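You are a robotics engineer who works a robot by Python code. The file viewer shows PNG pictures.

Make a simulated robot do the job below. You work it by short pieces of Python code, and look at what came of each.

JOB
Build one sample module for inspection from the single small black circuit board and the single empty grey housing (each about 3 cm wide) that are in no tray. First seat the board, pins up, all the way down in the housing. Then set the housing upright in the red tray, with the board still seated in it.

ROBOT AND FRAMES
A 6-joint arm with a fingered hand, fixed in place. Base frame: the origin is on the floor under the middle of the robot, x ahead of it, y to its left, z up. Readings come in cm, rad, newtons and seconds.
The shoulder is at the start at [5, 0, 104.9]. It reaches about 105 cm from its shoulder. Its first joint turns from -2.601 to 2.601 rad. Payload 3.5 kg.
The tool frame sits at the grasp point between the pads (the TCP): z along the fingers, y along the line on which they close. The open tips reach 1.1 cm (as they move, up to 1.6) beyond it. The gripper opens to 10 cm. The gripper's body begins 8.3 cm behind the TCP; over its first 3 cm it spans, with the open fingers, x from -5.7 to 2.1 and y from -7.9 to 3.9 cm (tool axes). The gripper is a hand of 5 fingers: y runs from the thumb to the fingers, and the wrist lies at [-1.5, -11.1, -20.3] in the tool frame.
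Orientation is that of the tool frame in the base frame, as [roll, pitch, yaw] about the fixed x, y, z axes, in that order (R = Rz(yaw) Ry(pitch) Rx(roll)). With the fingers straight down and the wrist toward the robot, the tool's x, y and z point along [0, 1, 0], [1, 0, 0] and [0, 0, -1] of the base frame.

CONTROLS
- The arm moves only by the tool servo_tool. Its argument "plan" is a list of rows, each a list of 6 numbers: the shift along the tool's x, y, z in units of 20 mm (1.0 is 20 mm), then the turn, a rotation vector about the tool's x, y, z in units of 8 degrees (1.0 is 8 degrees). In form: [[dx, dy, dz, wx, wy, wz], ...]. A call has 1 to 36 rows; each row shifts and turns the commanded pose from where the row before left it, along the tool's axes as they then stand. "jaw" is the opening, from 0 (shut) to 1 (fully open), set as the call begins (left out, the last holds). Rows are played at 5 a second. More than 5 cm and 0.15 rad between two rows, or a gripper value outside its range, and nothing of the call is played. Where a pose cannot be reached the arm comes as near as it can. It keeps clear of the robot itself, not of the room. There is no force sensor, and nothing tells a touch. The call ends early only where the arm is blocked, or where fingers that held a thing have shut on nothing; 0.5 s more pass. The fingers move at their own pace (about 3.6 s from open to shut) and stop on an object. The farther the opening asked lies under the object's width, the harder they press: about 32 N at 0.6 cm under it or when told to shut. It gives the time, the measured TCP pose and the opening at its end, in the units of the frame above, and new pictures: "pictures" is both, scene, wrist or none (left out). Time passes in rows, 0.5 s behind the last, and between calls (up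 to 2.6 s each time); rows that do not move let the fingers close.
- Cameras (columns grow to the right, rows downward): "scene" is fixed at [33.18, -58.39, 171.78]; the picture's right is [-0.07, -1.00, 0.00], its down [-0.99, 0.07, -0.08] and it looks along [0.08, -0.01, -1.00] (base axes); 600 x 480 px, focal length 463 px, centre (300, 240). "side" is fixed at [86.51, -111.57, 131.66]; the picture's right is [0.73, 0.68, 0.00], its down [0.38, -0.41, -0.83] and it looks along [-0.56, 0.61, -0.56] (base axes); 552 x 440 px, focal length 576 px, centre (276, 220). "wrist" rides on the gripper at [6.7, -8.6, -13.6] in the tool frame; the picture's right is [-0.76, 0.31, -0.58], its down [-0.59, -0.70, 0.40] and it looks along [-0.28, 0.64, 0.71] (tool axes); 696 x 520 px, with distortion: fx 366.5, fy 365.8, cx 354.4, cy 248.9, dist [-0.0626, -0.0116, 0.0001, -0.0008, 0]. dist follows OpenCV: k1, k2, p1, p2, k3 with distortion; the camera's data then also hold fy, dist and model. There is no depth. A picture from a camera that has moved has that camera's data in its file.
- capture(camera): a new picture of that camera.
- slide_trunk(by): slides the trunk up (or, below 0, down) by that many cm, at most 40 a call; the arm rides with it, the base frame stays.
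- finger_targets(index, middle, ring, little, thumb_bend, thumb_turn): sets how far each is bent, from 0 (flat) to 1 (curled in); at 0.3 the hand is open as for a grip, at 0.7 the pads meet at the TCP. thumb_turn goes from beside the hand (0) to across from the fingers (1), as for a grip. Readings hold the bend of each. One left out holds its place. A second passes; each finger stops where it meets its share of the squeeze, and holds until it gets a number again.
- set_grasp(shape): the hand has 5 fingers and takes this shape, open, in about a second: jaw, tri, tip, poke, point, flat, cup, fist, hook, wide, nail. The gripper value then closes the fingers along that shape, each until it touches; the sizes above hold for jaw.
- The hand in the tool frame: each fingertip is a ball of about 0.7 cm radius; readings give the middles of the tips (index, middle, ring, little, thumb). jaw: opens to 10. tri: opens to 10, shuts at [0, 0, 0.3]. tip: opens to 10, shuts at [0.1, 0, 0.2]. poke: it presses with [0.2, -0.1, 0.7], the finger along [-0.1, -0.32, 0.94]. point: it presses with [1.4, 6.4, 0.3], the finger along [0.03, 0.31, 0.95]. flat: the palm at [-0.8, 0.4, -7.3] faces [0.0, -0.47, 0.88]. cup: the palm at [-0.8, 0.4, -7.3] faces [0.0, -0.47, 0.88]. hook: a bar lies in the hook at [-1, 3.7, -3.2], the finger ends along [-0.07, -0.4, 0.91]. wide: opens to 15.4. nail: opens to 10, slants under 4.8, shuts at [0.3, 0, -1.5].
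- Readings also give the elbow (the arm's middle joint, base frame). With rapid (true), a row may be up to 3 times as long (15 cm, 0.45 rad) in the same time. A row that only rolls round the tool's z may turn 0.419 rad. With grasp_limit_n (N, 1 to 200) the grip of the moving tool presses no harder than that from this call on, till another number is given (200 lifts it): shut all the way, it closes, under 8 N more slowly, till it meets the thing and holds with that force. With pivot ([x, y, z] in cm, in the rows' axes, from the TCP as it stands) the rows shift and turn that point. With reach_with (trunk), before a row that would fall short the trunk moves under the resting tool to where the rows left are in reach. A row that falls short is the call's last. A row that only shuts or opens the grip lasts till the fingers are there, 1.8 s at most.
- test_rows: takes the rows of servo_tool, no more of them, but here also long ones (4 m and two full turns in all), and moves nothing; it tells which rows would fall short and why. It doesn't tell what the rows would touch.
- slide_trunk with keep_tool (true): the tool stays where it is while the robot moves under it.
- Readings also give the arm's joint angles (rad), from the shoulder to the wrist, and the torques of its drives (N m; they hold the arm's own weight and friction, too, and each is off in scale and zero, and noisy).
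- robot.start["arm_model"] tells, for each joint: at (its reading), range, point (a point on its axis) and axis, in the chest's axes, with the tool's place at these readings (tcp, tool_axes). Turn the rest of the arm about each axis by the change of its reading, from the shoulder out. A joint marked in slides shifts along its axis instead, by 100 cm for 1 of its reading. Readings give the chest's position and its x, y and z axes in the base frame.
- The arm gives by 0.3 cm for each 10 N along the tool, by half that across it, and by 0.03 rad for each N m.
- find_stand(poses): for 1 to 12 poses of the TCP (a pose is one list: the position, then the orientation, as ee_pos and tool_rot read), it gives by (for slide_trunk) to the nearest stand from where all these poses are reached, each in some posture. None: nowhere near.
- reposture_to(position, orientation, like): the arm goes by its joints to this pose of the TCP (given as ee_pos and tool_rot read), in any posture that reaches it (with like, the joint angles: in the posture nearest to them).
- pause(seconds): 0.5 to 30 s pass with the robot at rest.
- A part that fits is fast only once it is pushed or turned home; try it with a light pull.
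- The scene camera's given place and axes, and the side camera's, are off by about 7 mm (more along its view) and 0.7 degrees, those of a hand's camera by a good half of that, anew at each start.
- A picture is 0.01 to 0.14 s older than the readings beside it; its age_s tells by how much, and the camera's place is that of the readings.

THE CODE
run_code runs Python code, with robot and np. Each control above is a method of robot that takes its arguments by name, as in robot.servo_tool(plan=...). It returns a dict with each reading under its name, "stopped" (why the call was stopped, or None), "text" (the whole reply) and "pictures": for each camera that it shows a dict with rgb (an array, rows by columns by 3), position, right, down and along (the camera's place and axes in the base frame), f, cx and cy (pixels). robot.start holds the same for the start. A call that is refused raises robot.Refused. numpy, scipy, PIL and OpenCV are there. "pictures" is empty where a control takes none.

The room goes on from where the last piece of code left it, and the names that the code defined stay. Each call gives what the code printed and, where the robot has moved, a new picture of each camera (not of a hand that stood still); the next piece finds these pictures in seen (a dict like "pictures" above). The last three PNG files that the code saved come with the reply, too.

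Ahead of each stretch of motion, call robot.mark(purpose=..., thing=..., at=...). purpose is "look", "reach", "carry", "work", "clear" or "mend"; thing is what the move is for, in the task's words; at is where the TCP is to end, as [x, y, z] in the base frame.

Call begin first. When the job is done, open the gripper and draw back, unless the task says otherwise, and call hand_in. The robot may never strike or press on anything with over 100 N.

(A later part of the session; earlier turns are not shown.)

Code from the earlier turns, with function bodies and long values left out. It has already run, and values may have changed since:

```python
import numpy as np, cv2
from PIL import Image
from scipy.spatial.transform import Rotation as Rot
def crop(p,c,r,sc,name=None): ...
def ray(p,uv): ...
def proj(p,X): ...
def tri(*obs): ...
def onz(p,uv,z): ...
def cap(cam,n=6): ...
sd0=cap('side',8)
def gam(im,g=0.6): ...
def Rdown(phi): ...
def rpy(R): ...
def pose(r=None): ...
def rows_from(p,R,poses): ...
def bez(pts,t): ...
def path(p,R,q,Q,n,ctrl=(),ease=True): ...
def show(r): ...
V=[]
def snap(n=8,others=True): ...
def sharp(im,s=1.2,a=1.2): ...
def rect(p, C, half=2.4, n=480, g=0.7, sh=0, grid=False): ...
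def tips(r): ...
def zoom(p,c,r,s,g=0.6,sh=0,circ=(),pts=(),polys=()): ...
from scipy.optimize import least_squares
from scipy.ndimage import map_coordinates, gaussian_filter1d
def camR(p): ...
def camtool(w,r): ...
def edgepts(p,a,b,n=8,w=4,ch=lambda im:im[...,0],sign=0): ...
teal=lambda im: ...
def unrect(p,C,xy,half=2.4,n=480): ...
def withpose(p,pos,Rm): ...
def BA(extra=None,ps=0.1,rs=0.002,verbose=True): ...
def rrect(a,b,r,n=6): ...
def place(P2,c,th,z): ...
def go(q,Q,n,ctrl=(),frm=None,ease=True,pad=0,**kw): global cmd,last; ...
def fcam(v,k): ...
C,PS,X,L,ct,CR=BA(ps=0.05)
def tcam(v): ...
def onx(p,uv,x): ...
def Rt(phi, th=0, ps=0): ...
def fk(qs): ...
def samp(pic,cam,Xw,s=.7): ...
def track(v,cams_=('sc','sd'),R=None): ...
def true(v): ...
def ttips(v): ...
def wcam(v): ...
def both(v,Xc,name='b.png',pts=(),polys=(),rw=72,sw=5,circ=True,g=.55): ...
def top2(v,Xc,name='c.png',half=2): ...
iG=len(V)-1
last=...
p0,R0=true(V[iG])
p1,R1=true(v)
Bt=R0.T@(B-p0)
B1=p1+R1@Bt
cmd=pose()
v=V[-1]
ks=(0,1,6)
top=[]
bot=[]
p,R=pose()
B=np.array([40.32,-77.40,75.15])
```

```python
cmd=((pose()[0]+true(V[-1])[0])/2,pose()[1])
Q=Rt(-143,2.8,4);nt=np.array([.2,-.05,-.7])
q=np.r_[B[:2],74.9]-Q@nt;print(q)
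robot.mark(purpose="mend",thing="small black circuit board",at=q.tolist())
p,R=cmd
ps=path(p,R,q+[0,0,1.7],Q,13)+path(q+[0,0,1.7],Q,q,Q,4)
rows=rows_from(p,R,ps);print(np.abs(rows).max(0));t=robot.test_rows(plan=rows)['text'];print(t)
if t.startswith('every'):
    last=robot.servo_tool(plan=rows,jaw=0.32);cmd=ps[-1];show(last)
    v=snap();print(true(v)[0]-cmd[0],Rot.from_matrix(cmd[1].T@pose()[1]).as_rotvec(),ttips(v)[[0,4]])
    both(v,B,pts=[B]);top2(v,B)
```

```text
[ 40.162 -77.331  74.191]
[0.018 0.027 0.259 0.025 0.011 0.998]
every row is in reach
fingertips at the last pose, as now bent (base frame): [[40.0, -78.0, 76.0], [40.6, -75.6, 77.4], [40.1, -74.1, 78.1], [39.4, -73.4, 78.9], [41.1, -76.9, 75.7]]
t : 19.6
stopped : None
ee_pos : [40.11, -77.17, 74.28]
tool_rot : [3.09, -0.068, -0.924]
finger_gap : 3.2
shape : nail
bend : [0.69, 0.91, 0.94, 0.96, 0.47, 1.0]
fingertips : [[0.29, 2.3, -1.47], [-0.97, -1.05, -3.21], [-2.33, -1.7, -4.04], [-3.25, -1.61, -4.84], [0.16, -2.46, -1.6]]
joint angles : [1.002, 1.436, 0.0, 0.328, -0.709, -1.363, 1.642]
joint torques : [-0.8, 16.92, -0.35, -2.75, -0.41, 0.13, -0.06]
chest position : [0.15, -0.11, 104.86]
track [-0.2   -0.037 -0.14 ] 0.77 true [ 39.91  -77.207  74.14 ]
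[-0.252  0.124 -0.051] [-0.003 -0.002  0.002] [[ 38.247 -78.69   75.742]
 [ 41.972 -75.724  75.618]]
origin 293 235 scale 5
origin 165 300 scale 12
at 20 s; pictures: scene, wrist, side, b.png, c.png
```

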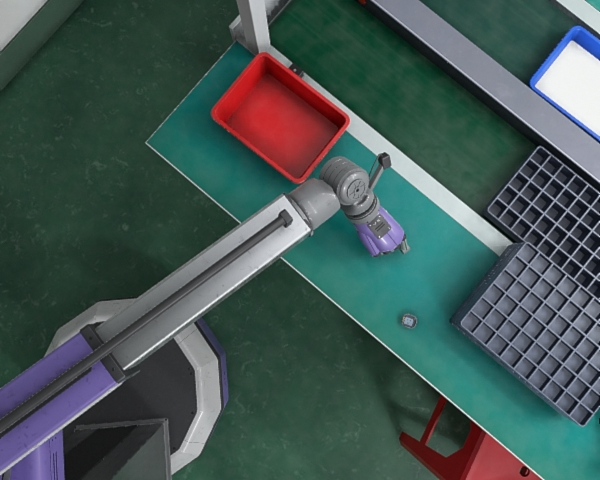

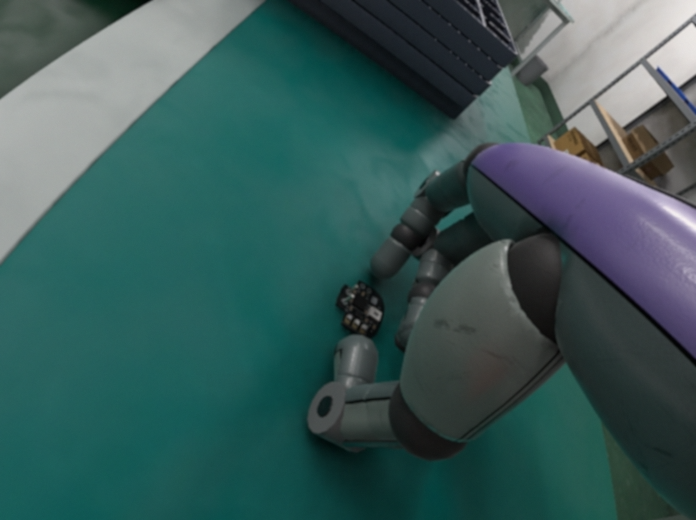

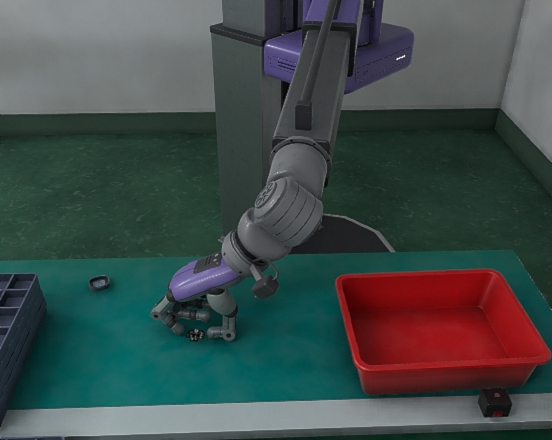

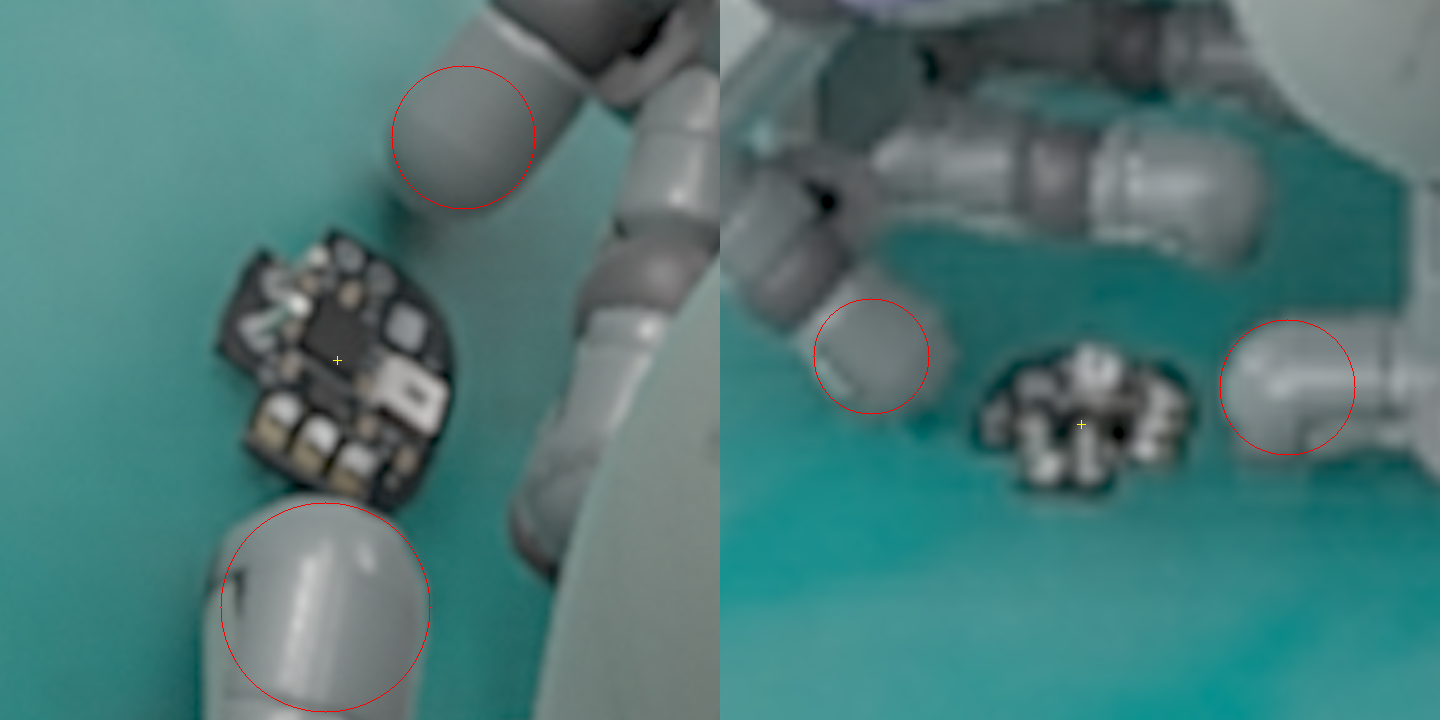

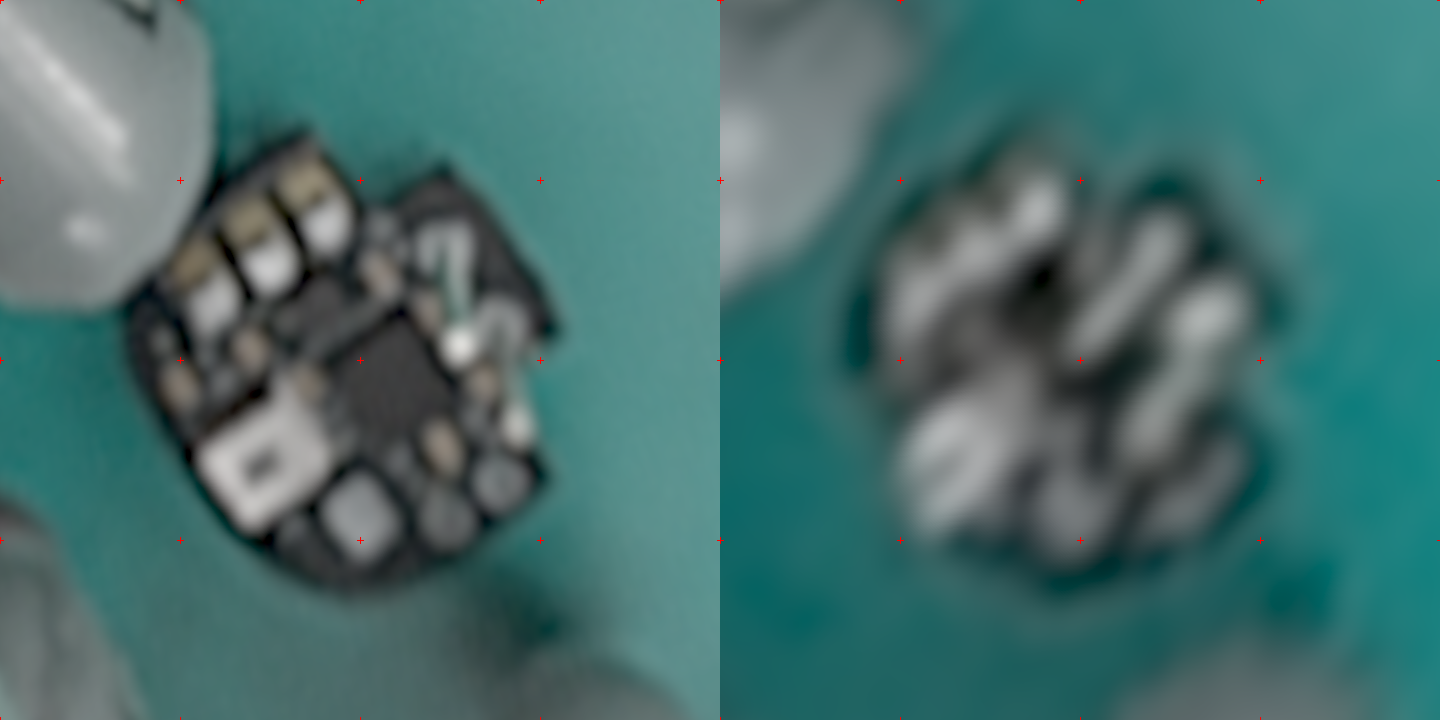

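```python
v=V[-1];v['true']=pose();v['w']=cap('wrist',20);v['sd']=cap('side',6)
def stretch(im,lo,hi): return np.clip((im.astype(float)-lo)*255/(hi-lo),0,255).astype(np.uint8)
a=zoom(v['sd'],(200,330),40,18,g=.7)[360:1080]
Image.fromarray(np.vstack([stretch(a,20,170),np.repeat(stretch(a[...,:1],10,130),3,2)])).save('a.png')
Image.fromarray(stretch(zoom(v['w'],(365,350),110,5,g=.55,sh=1),30,170)).save('b.png')
top2(v,B)
print(ttips(v)[[0,4]])
```

```text
origin 160 290 scale 18
origin 255 240 scale 5
[[ 38.447 -78.653  75.883]
 [ 42.172 -75.687  75.758]]
at 20 s; pictures: a.png, b.png, c.png
```

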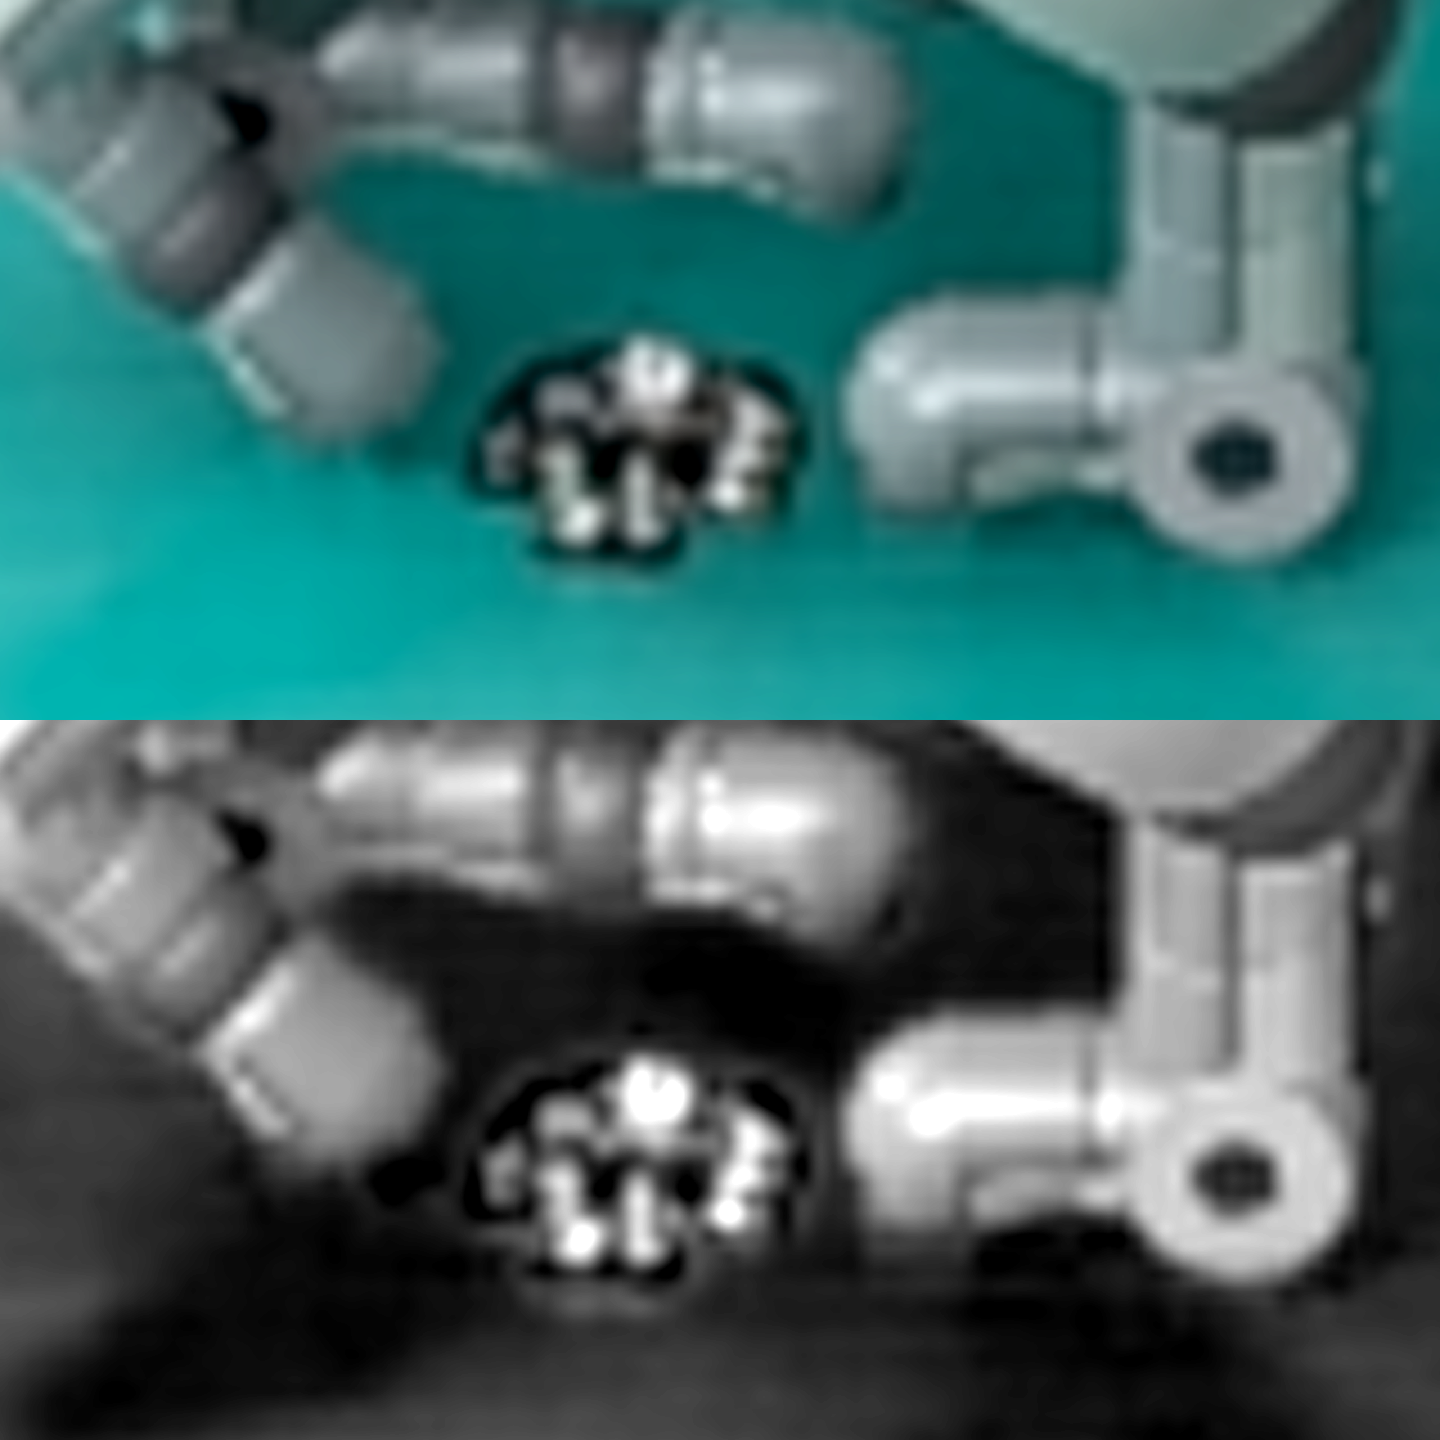

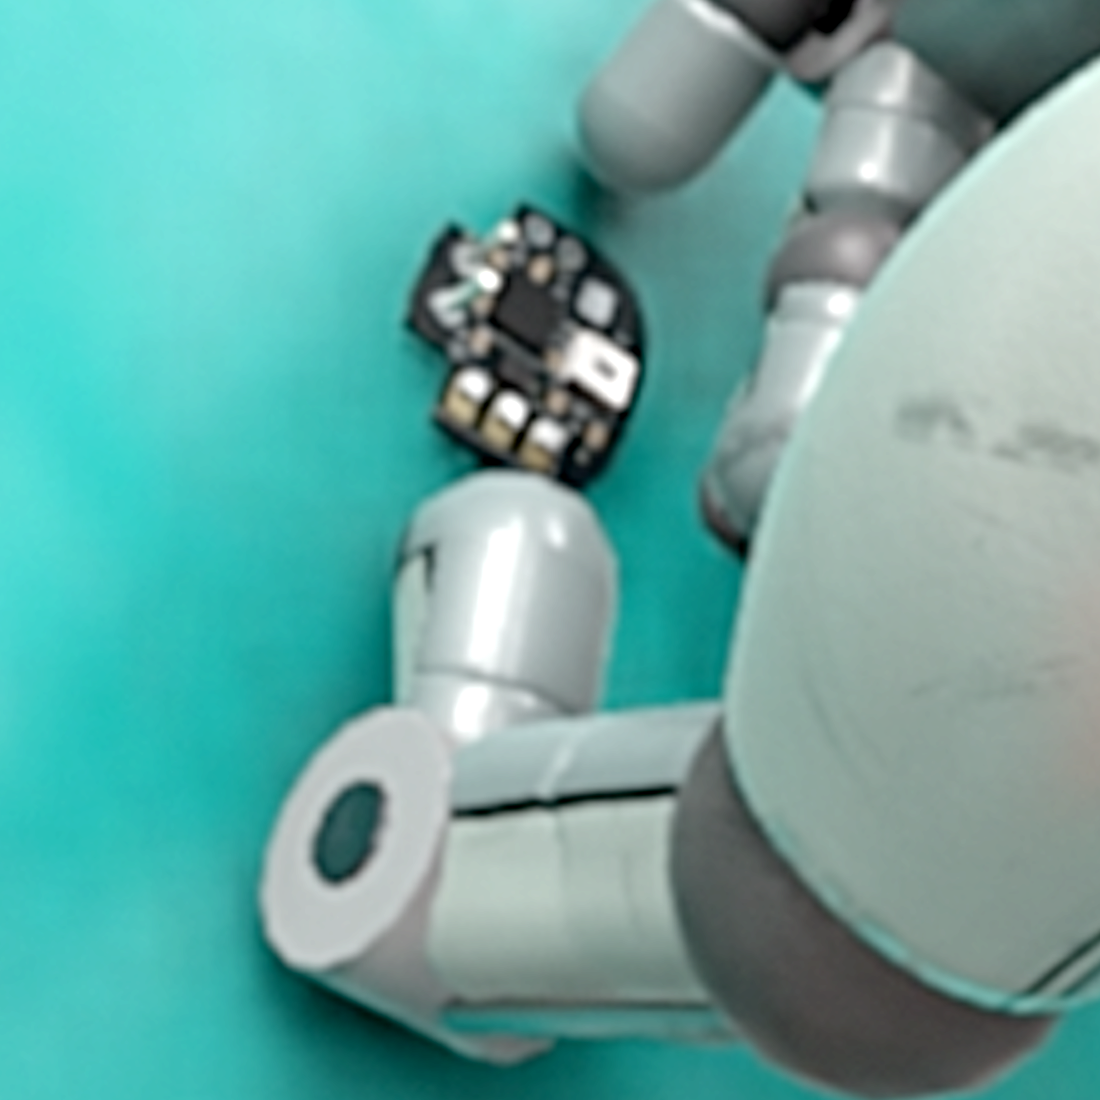

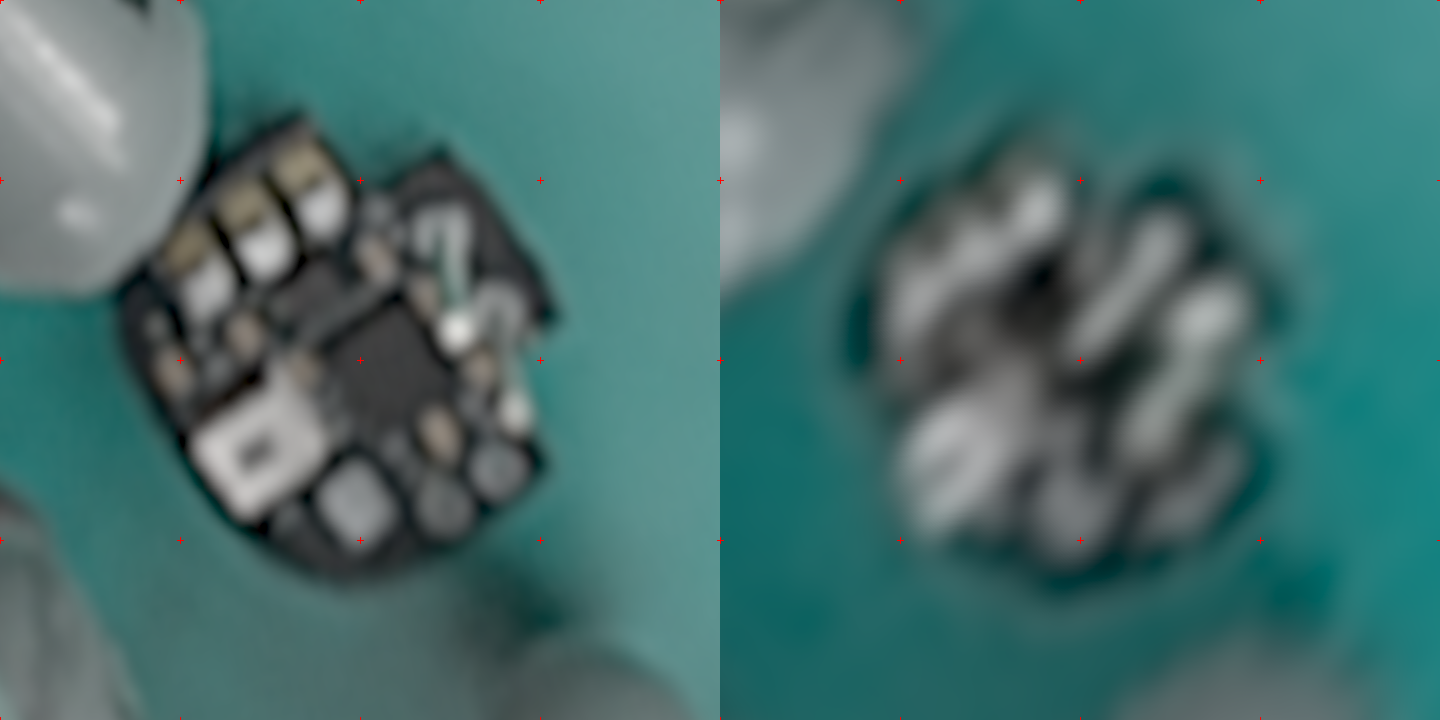

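```python
last=robot.servo_tool(plan=[[0]*6],jaw=0,grasp_limit_n=5);show(last)
v=snap(12);v['true']=pose();iG=len(V)-1;print(ttips(v)[[0,4]])
both(v,B,pts=[B],circ=False);top2(v,B)
```

```text
t : 21.2
stopped : None
ee_pos : [40.35, -77.15, 74.42]
tool_rot : [3.092, -0.07, -0.923]
finger_gap : 1.64
shape : nail
bend : [0.74, 0.95, 0.97, 1.0, 0.47, 1.0]
fingertips : [[0.32, 1.45, -1.45], [-0.78, -1.54, -3.77], [-2.33, -1.85, -4.54], [-3.14, -1.65, -5.47], [0.2, -1.82, -1.53]]
joint angles : [1.002, 1.436, 0.0, 0.33, -0.703, -1.363, 1.641]
joint torques : [1.95, 16.43, -0.32, -1.87, -0.61, 0.02, 0.01]
chest position : [0.15, -0.08, 104.86]
[[ 39.381 -78.15   75.959]
 [ 41.92  -76.086  75.868]]
origin 296 233 scale 5
origin 165 300 scale 12
at 21 s; pictures: scene, wrist, side, b.png, c.png
```

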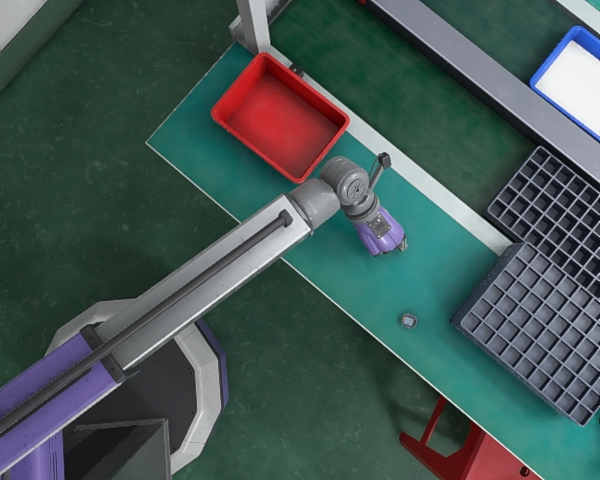

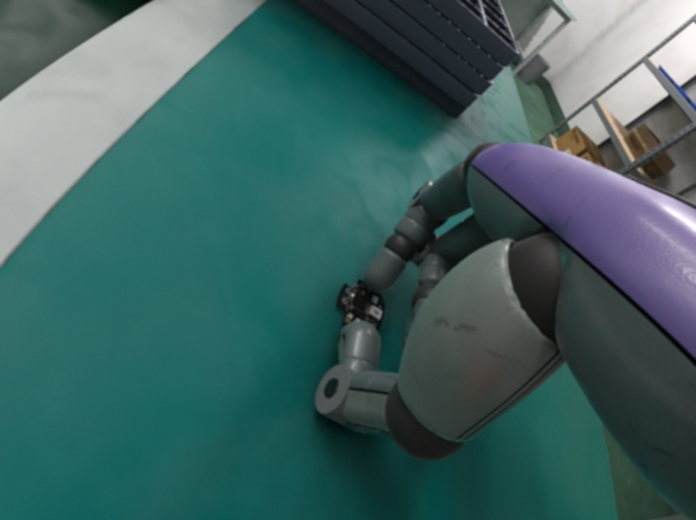

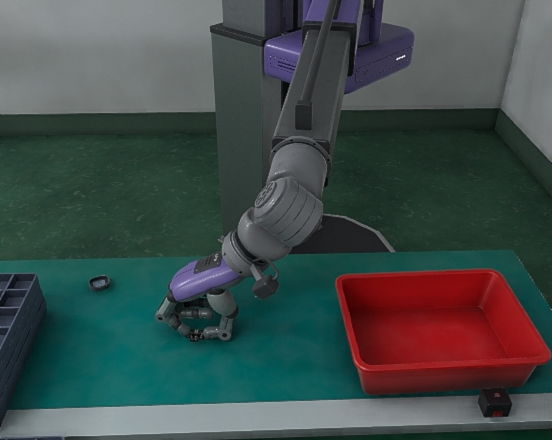

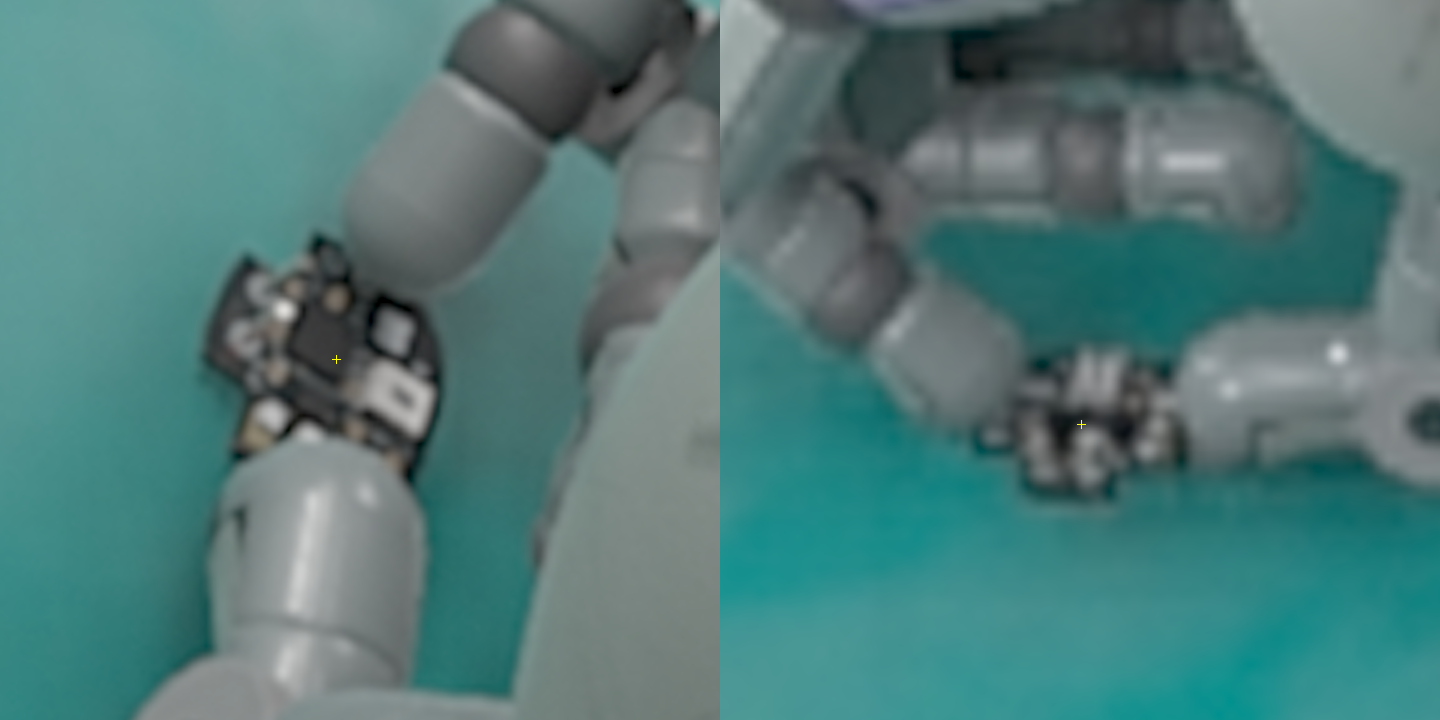

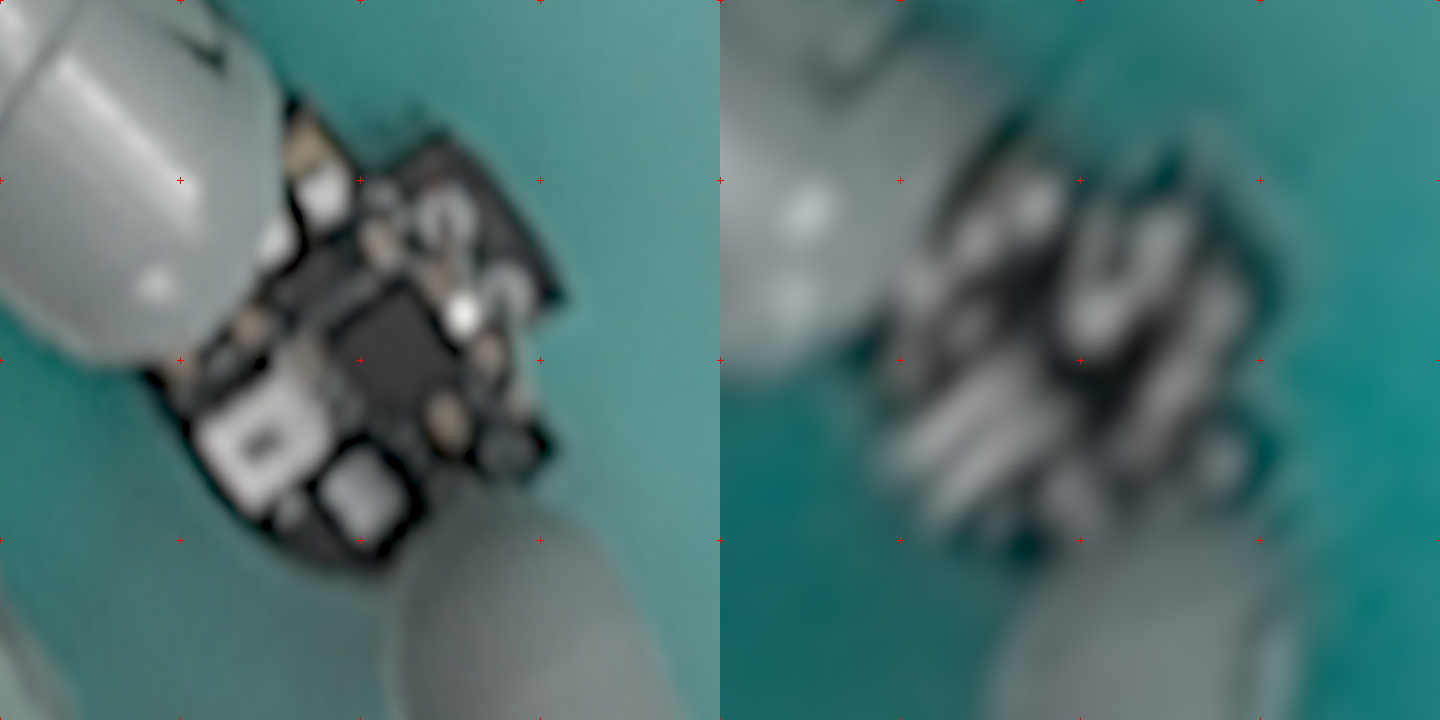

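```python
robot.mark(purpose="carry",thing="small black circuit board",at=[21.4,-80.4,75.4])
p,R=cmd;ps=[(p+[0,0,z],R) for z in (.4,1.1,1.9,2.7)]
last=robot.servo_tool(plan=rows_from(p,R,ps));cmd=ps[-1];show(last)
if last['stopped']:cmd=pose()
v=snap(12);v['true']=pose()
p0,R0=true(V[iG]);p1,R1=true(v)
Bt=R0.T@(B-p0);B1=p1+R1@Bt;print(Bt,B1)
both(v,B1,pts=[B1],circ=False)
Image.fromarray(np.hstack([rect(wcam(V[iG]),B,half=2,n=720,grid=1,sh=1.5,g=.55),rect(wcam(V[-1]),B1,half=2,n=720,grid=1,sh=1.5,g=.55)])).save('c.png')
```

```text
t : 22.5
stopped : None
ee_pos : [40.16, -77.25, 77.09]
tool_rot : [3.091, -0.067, -0.922]
finger_gap : 1.58
shape : nail
bend : [0.74, 1.0, 1.0, 1.0, 0.47, 1.0]
fingertips : [[0.32, 1.45, -1.45], [-0.78, -1.59, -4.6], [-2.33, -1.91, -5.32], [-3.18, -1.67, -6.2], [0.29, -1.75, -1.35]]
joint angles : [1.004, 1.47, 0.0, 0.326, -0.702, -1.388, 1.618]
joint torques : [-0.02, 19.72, -0.05, -1.46, -0.81, 0.21, -0.01]
chest position : [0.16, -0.14, 104.85]
[ 0.232  0.21  -0.706] [ 40.132 -77.501  77.82 ]
origin 296 233 scale 5
origin 162 286 scale 12
at 23 s; pictures: scene, wrist, side, b.png, c.png
```

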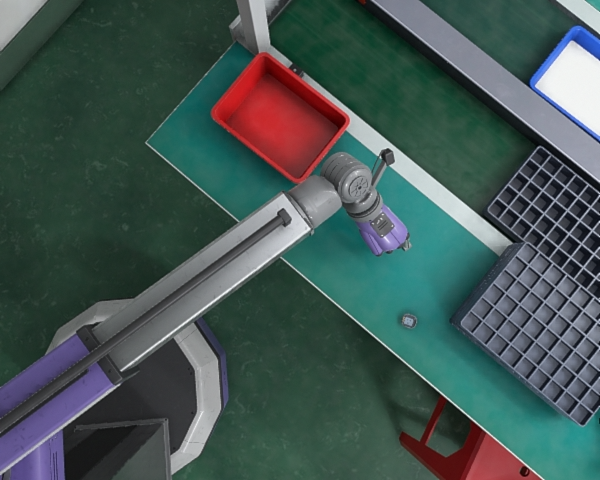

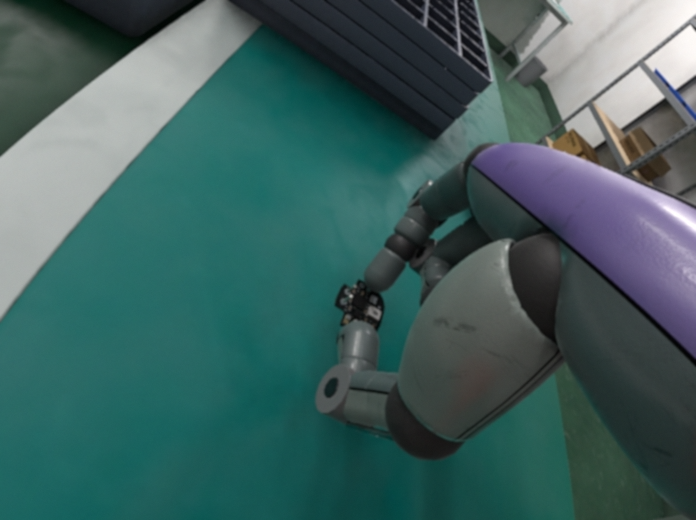

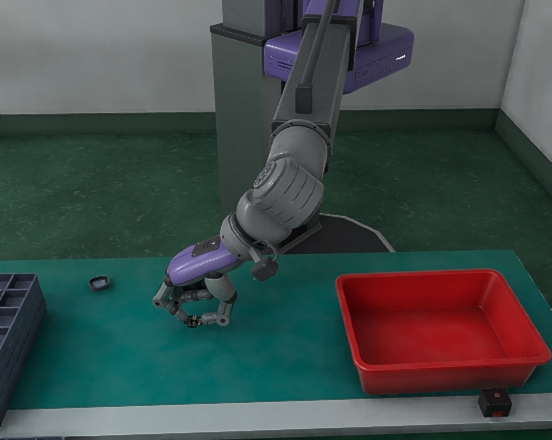

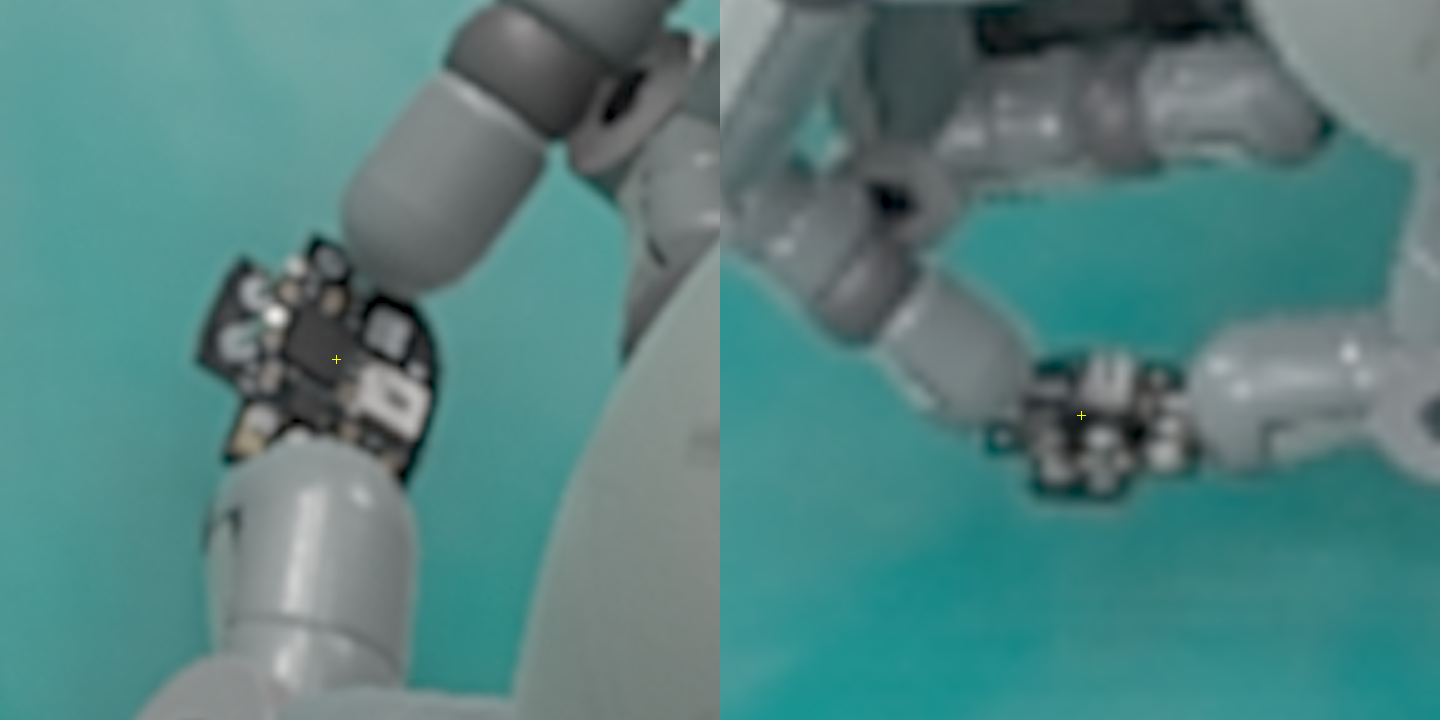

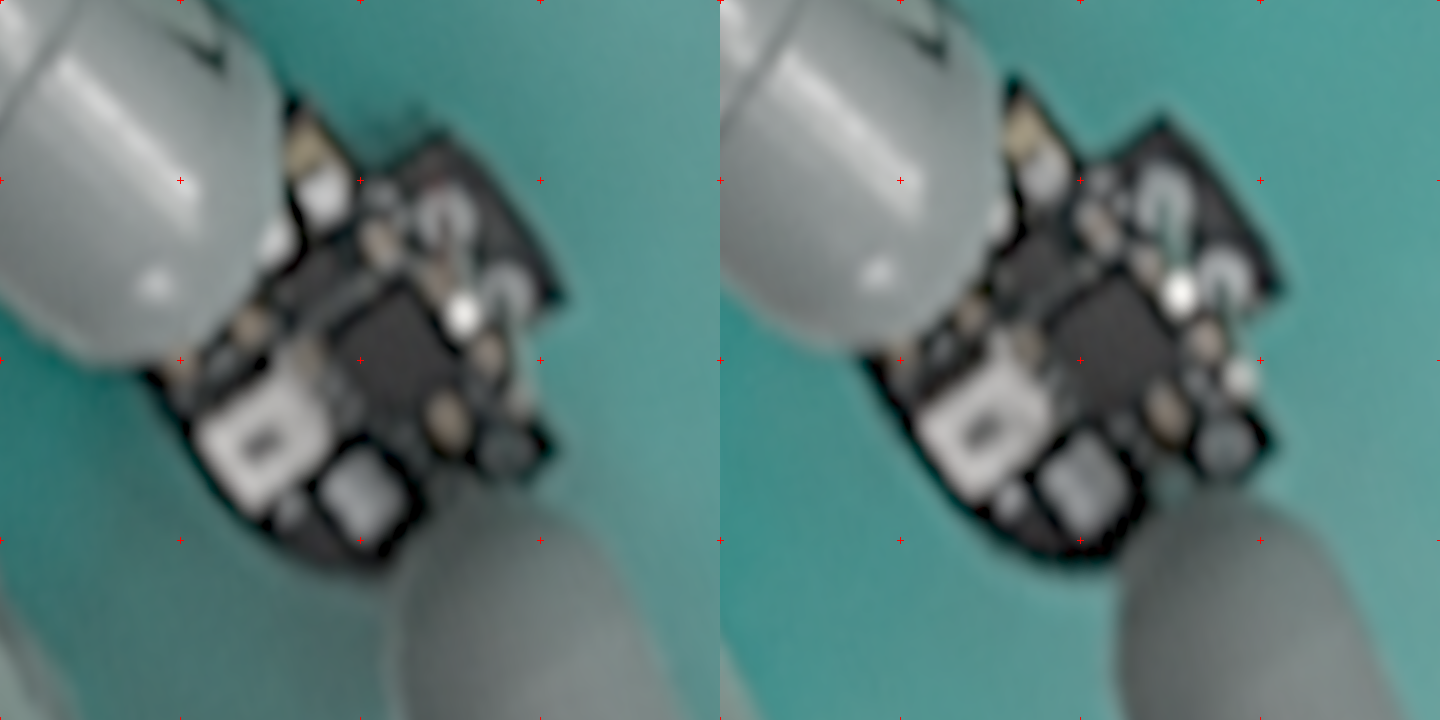

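```python
bt=np.array([.2,.02,-.75])
H=np.array([21.55,-80.35,76.0])
Q=Rt(-110,1.0,4)
q=H+[0,0,5.3]-Q@bt
p,R=cmd
ctrl=[p+[-2,0,4],q+[4,0.5,1.5]]
print(robot.test_rows(plan=rows_from(p,R,path(p,R,q,Q,13,ctrl)))['text'])
go(q,Q,13,ctrl=ctrl,frm=cmd)
v=snap(20);print(track(v));v['true']=pose()
both(v,H,pts=[H],circ=False);top2(v,H,half=2.25)
```

```text
every row is in reach
fingertips at the last pose, as now bent (base frame): [[21.1, -81.7, 82.0], [20.9, -78.3, 85.1], [19.6, -77.5, 85.7], [18.6, -77.3, 86.4], [22.2, -78.6, 82.0]]
t : 25.6
stopped : None
ee_pos : [21.42, -80.35, 80.54]
tool_rot : [3.121, -0.071, -0.352]
finger_gap : 1.56
shape : nail
bend : [0.73, 1.0, 1.0, 1.0, 0.47, 1.0]
fingertips : [[0.39, 1.49, -1.31], [-0.78, -1.59, -4.6], [-2.33, -1.91, -5.32], [-3.18, -1.67, -6.2], [0.31, -1.7, -1.5]]
joint angles : [1.319, 1.511, 0.0, 0.227, -0.387, -0.942, 0.766]
joint torques : [-0.11, 17.41, -0.13, -1.19, -0.38, 0.76, -0.02]
chest position : [0.09, -0.14, 104.85]
meas-cmd [ 0.006 -0.057  0.002] [-0.003 -0.    -0.004]
(array([-0.403, -0.166, -0.328]), np.float64(0.7968606270076838))
origin 243 271 scale 5
origin 68 246 scale 12
at 26 s; pictures: scene, wrist, side, b.png, c.png
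```

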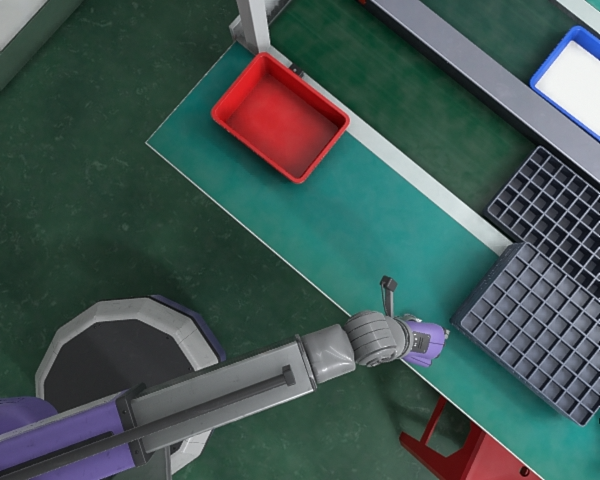

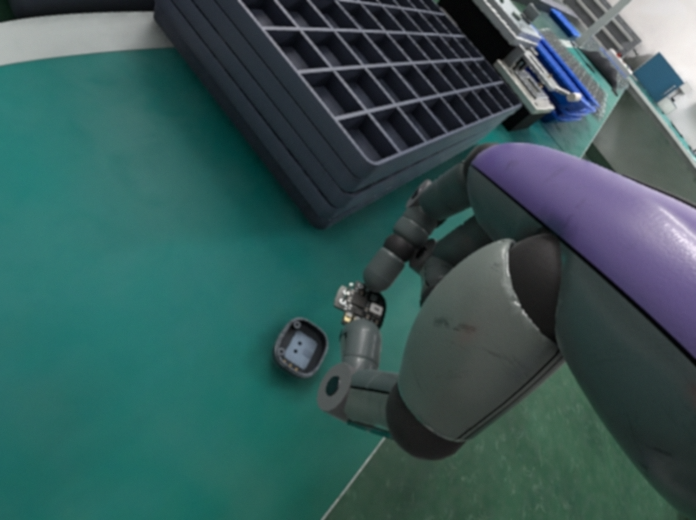

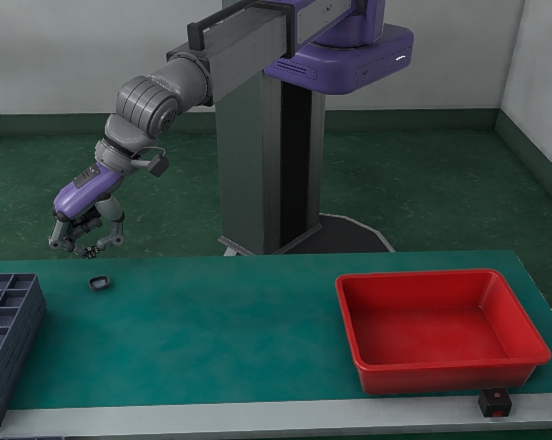

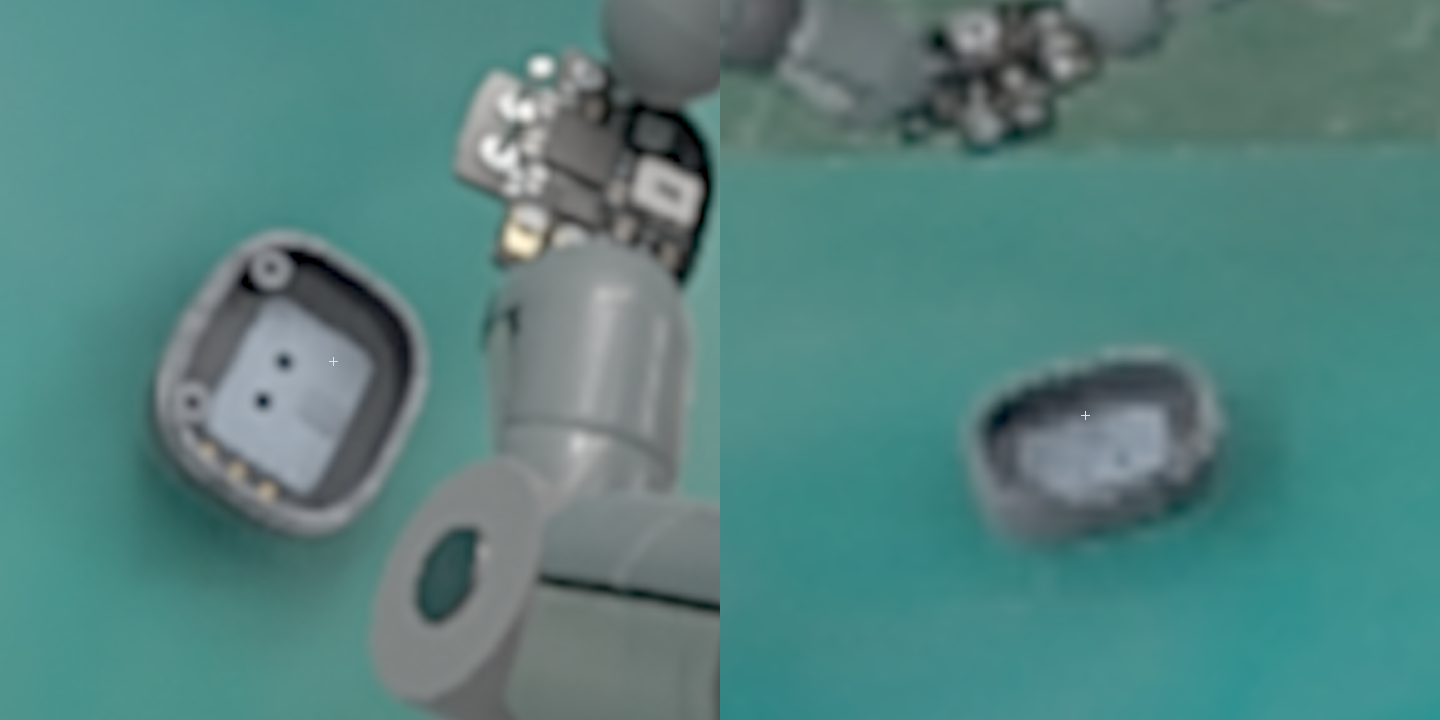

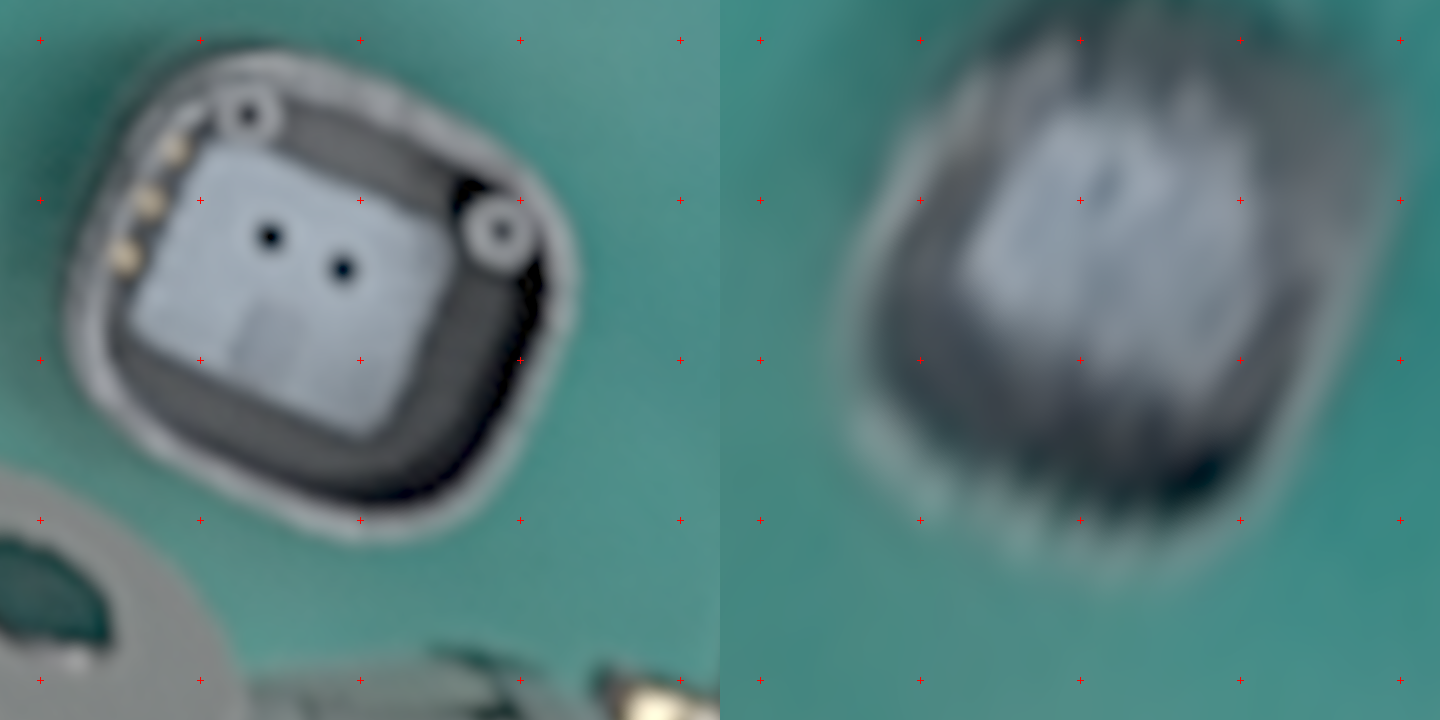

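```python
iH=len(V)-1
def sup(a,b,n,N=72):
    t=np.linspace(0,2*np.pi,N,endpoint=False);r=(np.abs(np.cos(t)/a)**n+np.abs(np.sin(t)/b)**n)**(-1/n)
    return np.c_[r*np.cos(t),r*np.sin(t)]
def rectu(p,c,th,half=2,n=720,g=.55,sh=1.5,polys=(),raw=False,R=None):
    # view in the part's frame: up = -u (away from the gold end), left = -v (pins / posts)
    t=(np.arange(n)-n/2+.5)*2*half/n
    U=t[:,None]+0*t[None,:];W=t[None,:]+0*t[:,None]
    Xw=place(np.c_[U.ravel(),W.ravel()],c,th,c[2]) if R is None else c+np.c_[U.ravel(),W.ravel()]@R[:,:2].T
    uv=proj(p,Xw).astype(np.float32).reshape(n,n,2)
    im=p['f32'].astype(np.float32)
    if sh:im=sharp(im,1.2,sh)
    o=cv2.remap(im,uv[...,0]-.5,uv[...,1]-.5,cv2.INTER_CUBIC)
    if raw:return o
    o=gam(np.clip(o,0,255),g).copy();s=n/2/half
    for k in (-1,0,1):
        for l in (-1,0,1):cv2.drawMarker(o,(int(n/2+k*s),int(n/2+l*s)),(255,0,0),cv2.MARKER_CROSS,6,1)
    for k,Pl in enumerate(polys): cv2.polylines(o,[(n/2+Pl[:,[1,0]]*s).round().astype(np.int32)],True,[(255,0,0),(255,255,0),(255,0,255),(0,255,255)][k%4],1)
    return o
def ridge(p,c,th,a,b,n,mask=None,wd=.16):
    P2=sup(a,b,n);nr=np.roll(P2,-1,0)-np.roll(P2,1,0);nr=np.c_[nr[:,1],-nr[:,0]];nr/=np.linalg.norm(nr,axis=1)[:,None]
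    s=np.arange(-wd,wd+.001,.01);im=sharp(p['f32'],1.2,1.5 if 'dist' in p else 0)[...,0];out=[]
    for i in range(len(P2)):
        if mask is not None and not mask[i]:continue
        Xw=place(P2[i]+s[:,None]*nr[i],c,th,c[2]);uv=proj(p,Xw)-.5
        pr=map_coordinates(im,[uv[:,1],uv[:,0]],order=3,prefilter=False);k=np.argmax(pr)
        if 0<k<len(s)-1:out.append(Xw[k])
    return np.array(out)
def fitrim(p,c,th,abn=(1.44,1.3,3),free=True,mask=None):
    x=np.r_[c[:2],th,abn]
    for it in range(3):
        Pn=ridge(p,np.r_[x[:2],c[2]],*x[2:],mask=mask,wd=.18 if it==0 else .12)
        def f(y):
            y=y if free else np.r_[y,abn]
            q=place(Pn[:,:2]-y[:2],[0,0],-y[2],0)[:,:2];k=(np.abs(q[:,0]/y[3])**y[5]+np.abs(q[:,1]/y[4])**y[5])**(1/y[5])
            return (1-1/k)*np.linalg.norm(q,axis=1)
        o=least_squares(f,x if free else x[:3],loss='soft_l1',f_scale=.015);x=o.x if free else np.r_[o.x,abn]
    return x,len(Pn),np.median(np.abs(o.fun)).round(3)
w=wcam(V[iH])
for z in (75.7,75.85,76.0):
    print(z)
    for nm,p,c0 in (('w',w,[21.94,-80.15,76]),('sc',C['sc'],[21.55,-80.33,75.9]),('sd',C['sd'],[21.85,-80.4,76]),('w0',C[1],[21.5,-80.45,75.9])):
        c=onz(p,proj(p,c0)[0],z);print(' ',nm,*fitrim(p,c,66))
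x=fitrim(w,onz(w,proj(w,[21.94,-80.15,76])[0],75.85),66)[0];c=np.r_[x[:2],75.85]
Image.fromarray(np.vstack([np.hstack([rectu(w,c,x[2],polys=[sup(*x[3:])]),rectu(wcam(V[10]),B,35,polys=[sup(*x[3:])])]),np.hstack([rectu(C['sd'],c,x[2],sh=0,polys=[sup(*x[3:])]),rectu(C['sc'],c,x[2],sh=0,polys=[sup(*x[3:])])])])).save('c.png')
```

```text
75.7
  w [ 21.766 -80.273  65.002   1.409   1.296   2.981] 71 0.01
  sc [ 21.506 -80.323  62.786   1.451   1.237   2.578] 53 0.017
  sd [ 21.411 -80.244  63.821   1.428   1.362   2.897] 54 0.021
  w0 [ 21.349 -80.481  61.706   1.567   1.304   2.944] 56 0.011
75.85
  w [ 21.831 -80.221  64.87    1.395   1.284   3.001] 71 0.009
  sc [ 21.524 -80.29   63.187   1.447   1.237   2.577] 53 0.016
  sd [ 21.585 -80.327  63.877   1.424   1.357   2.909] 54 0.022
  w0 [ 21.499 -80.363  61.794   1.555   1.296   2.943] 56 0.011
76.0
  w [ 21.896 -80.17   64.855   1.385   1.273   2.974] 71 0.009
  sc [ 21.542 -80.255  63.151   1.444   1.234   2.602] 53 0.018
  sd [ 21.76  -80.411  63.842   1.421   1.354   2.892] 54 0.021
  w0 [ 21.651 -80.242  61.723   1.549   1.288   2.937] 56 0.013
at 26 s; pictures: c.png
```

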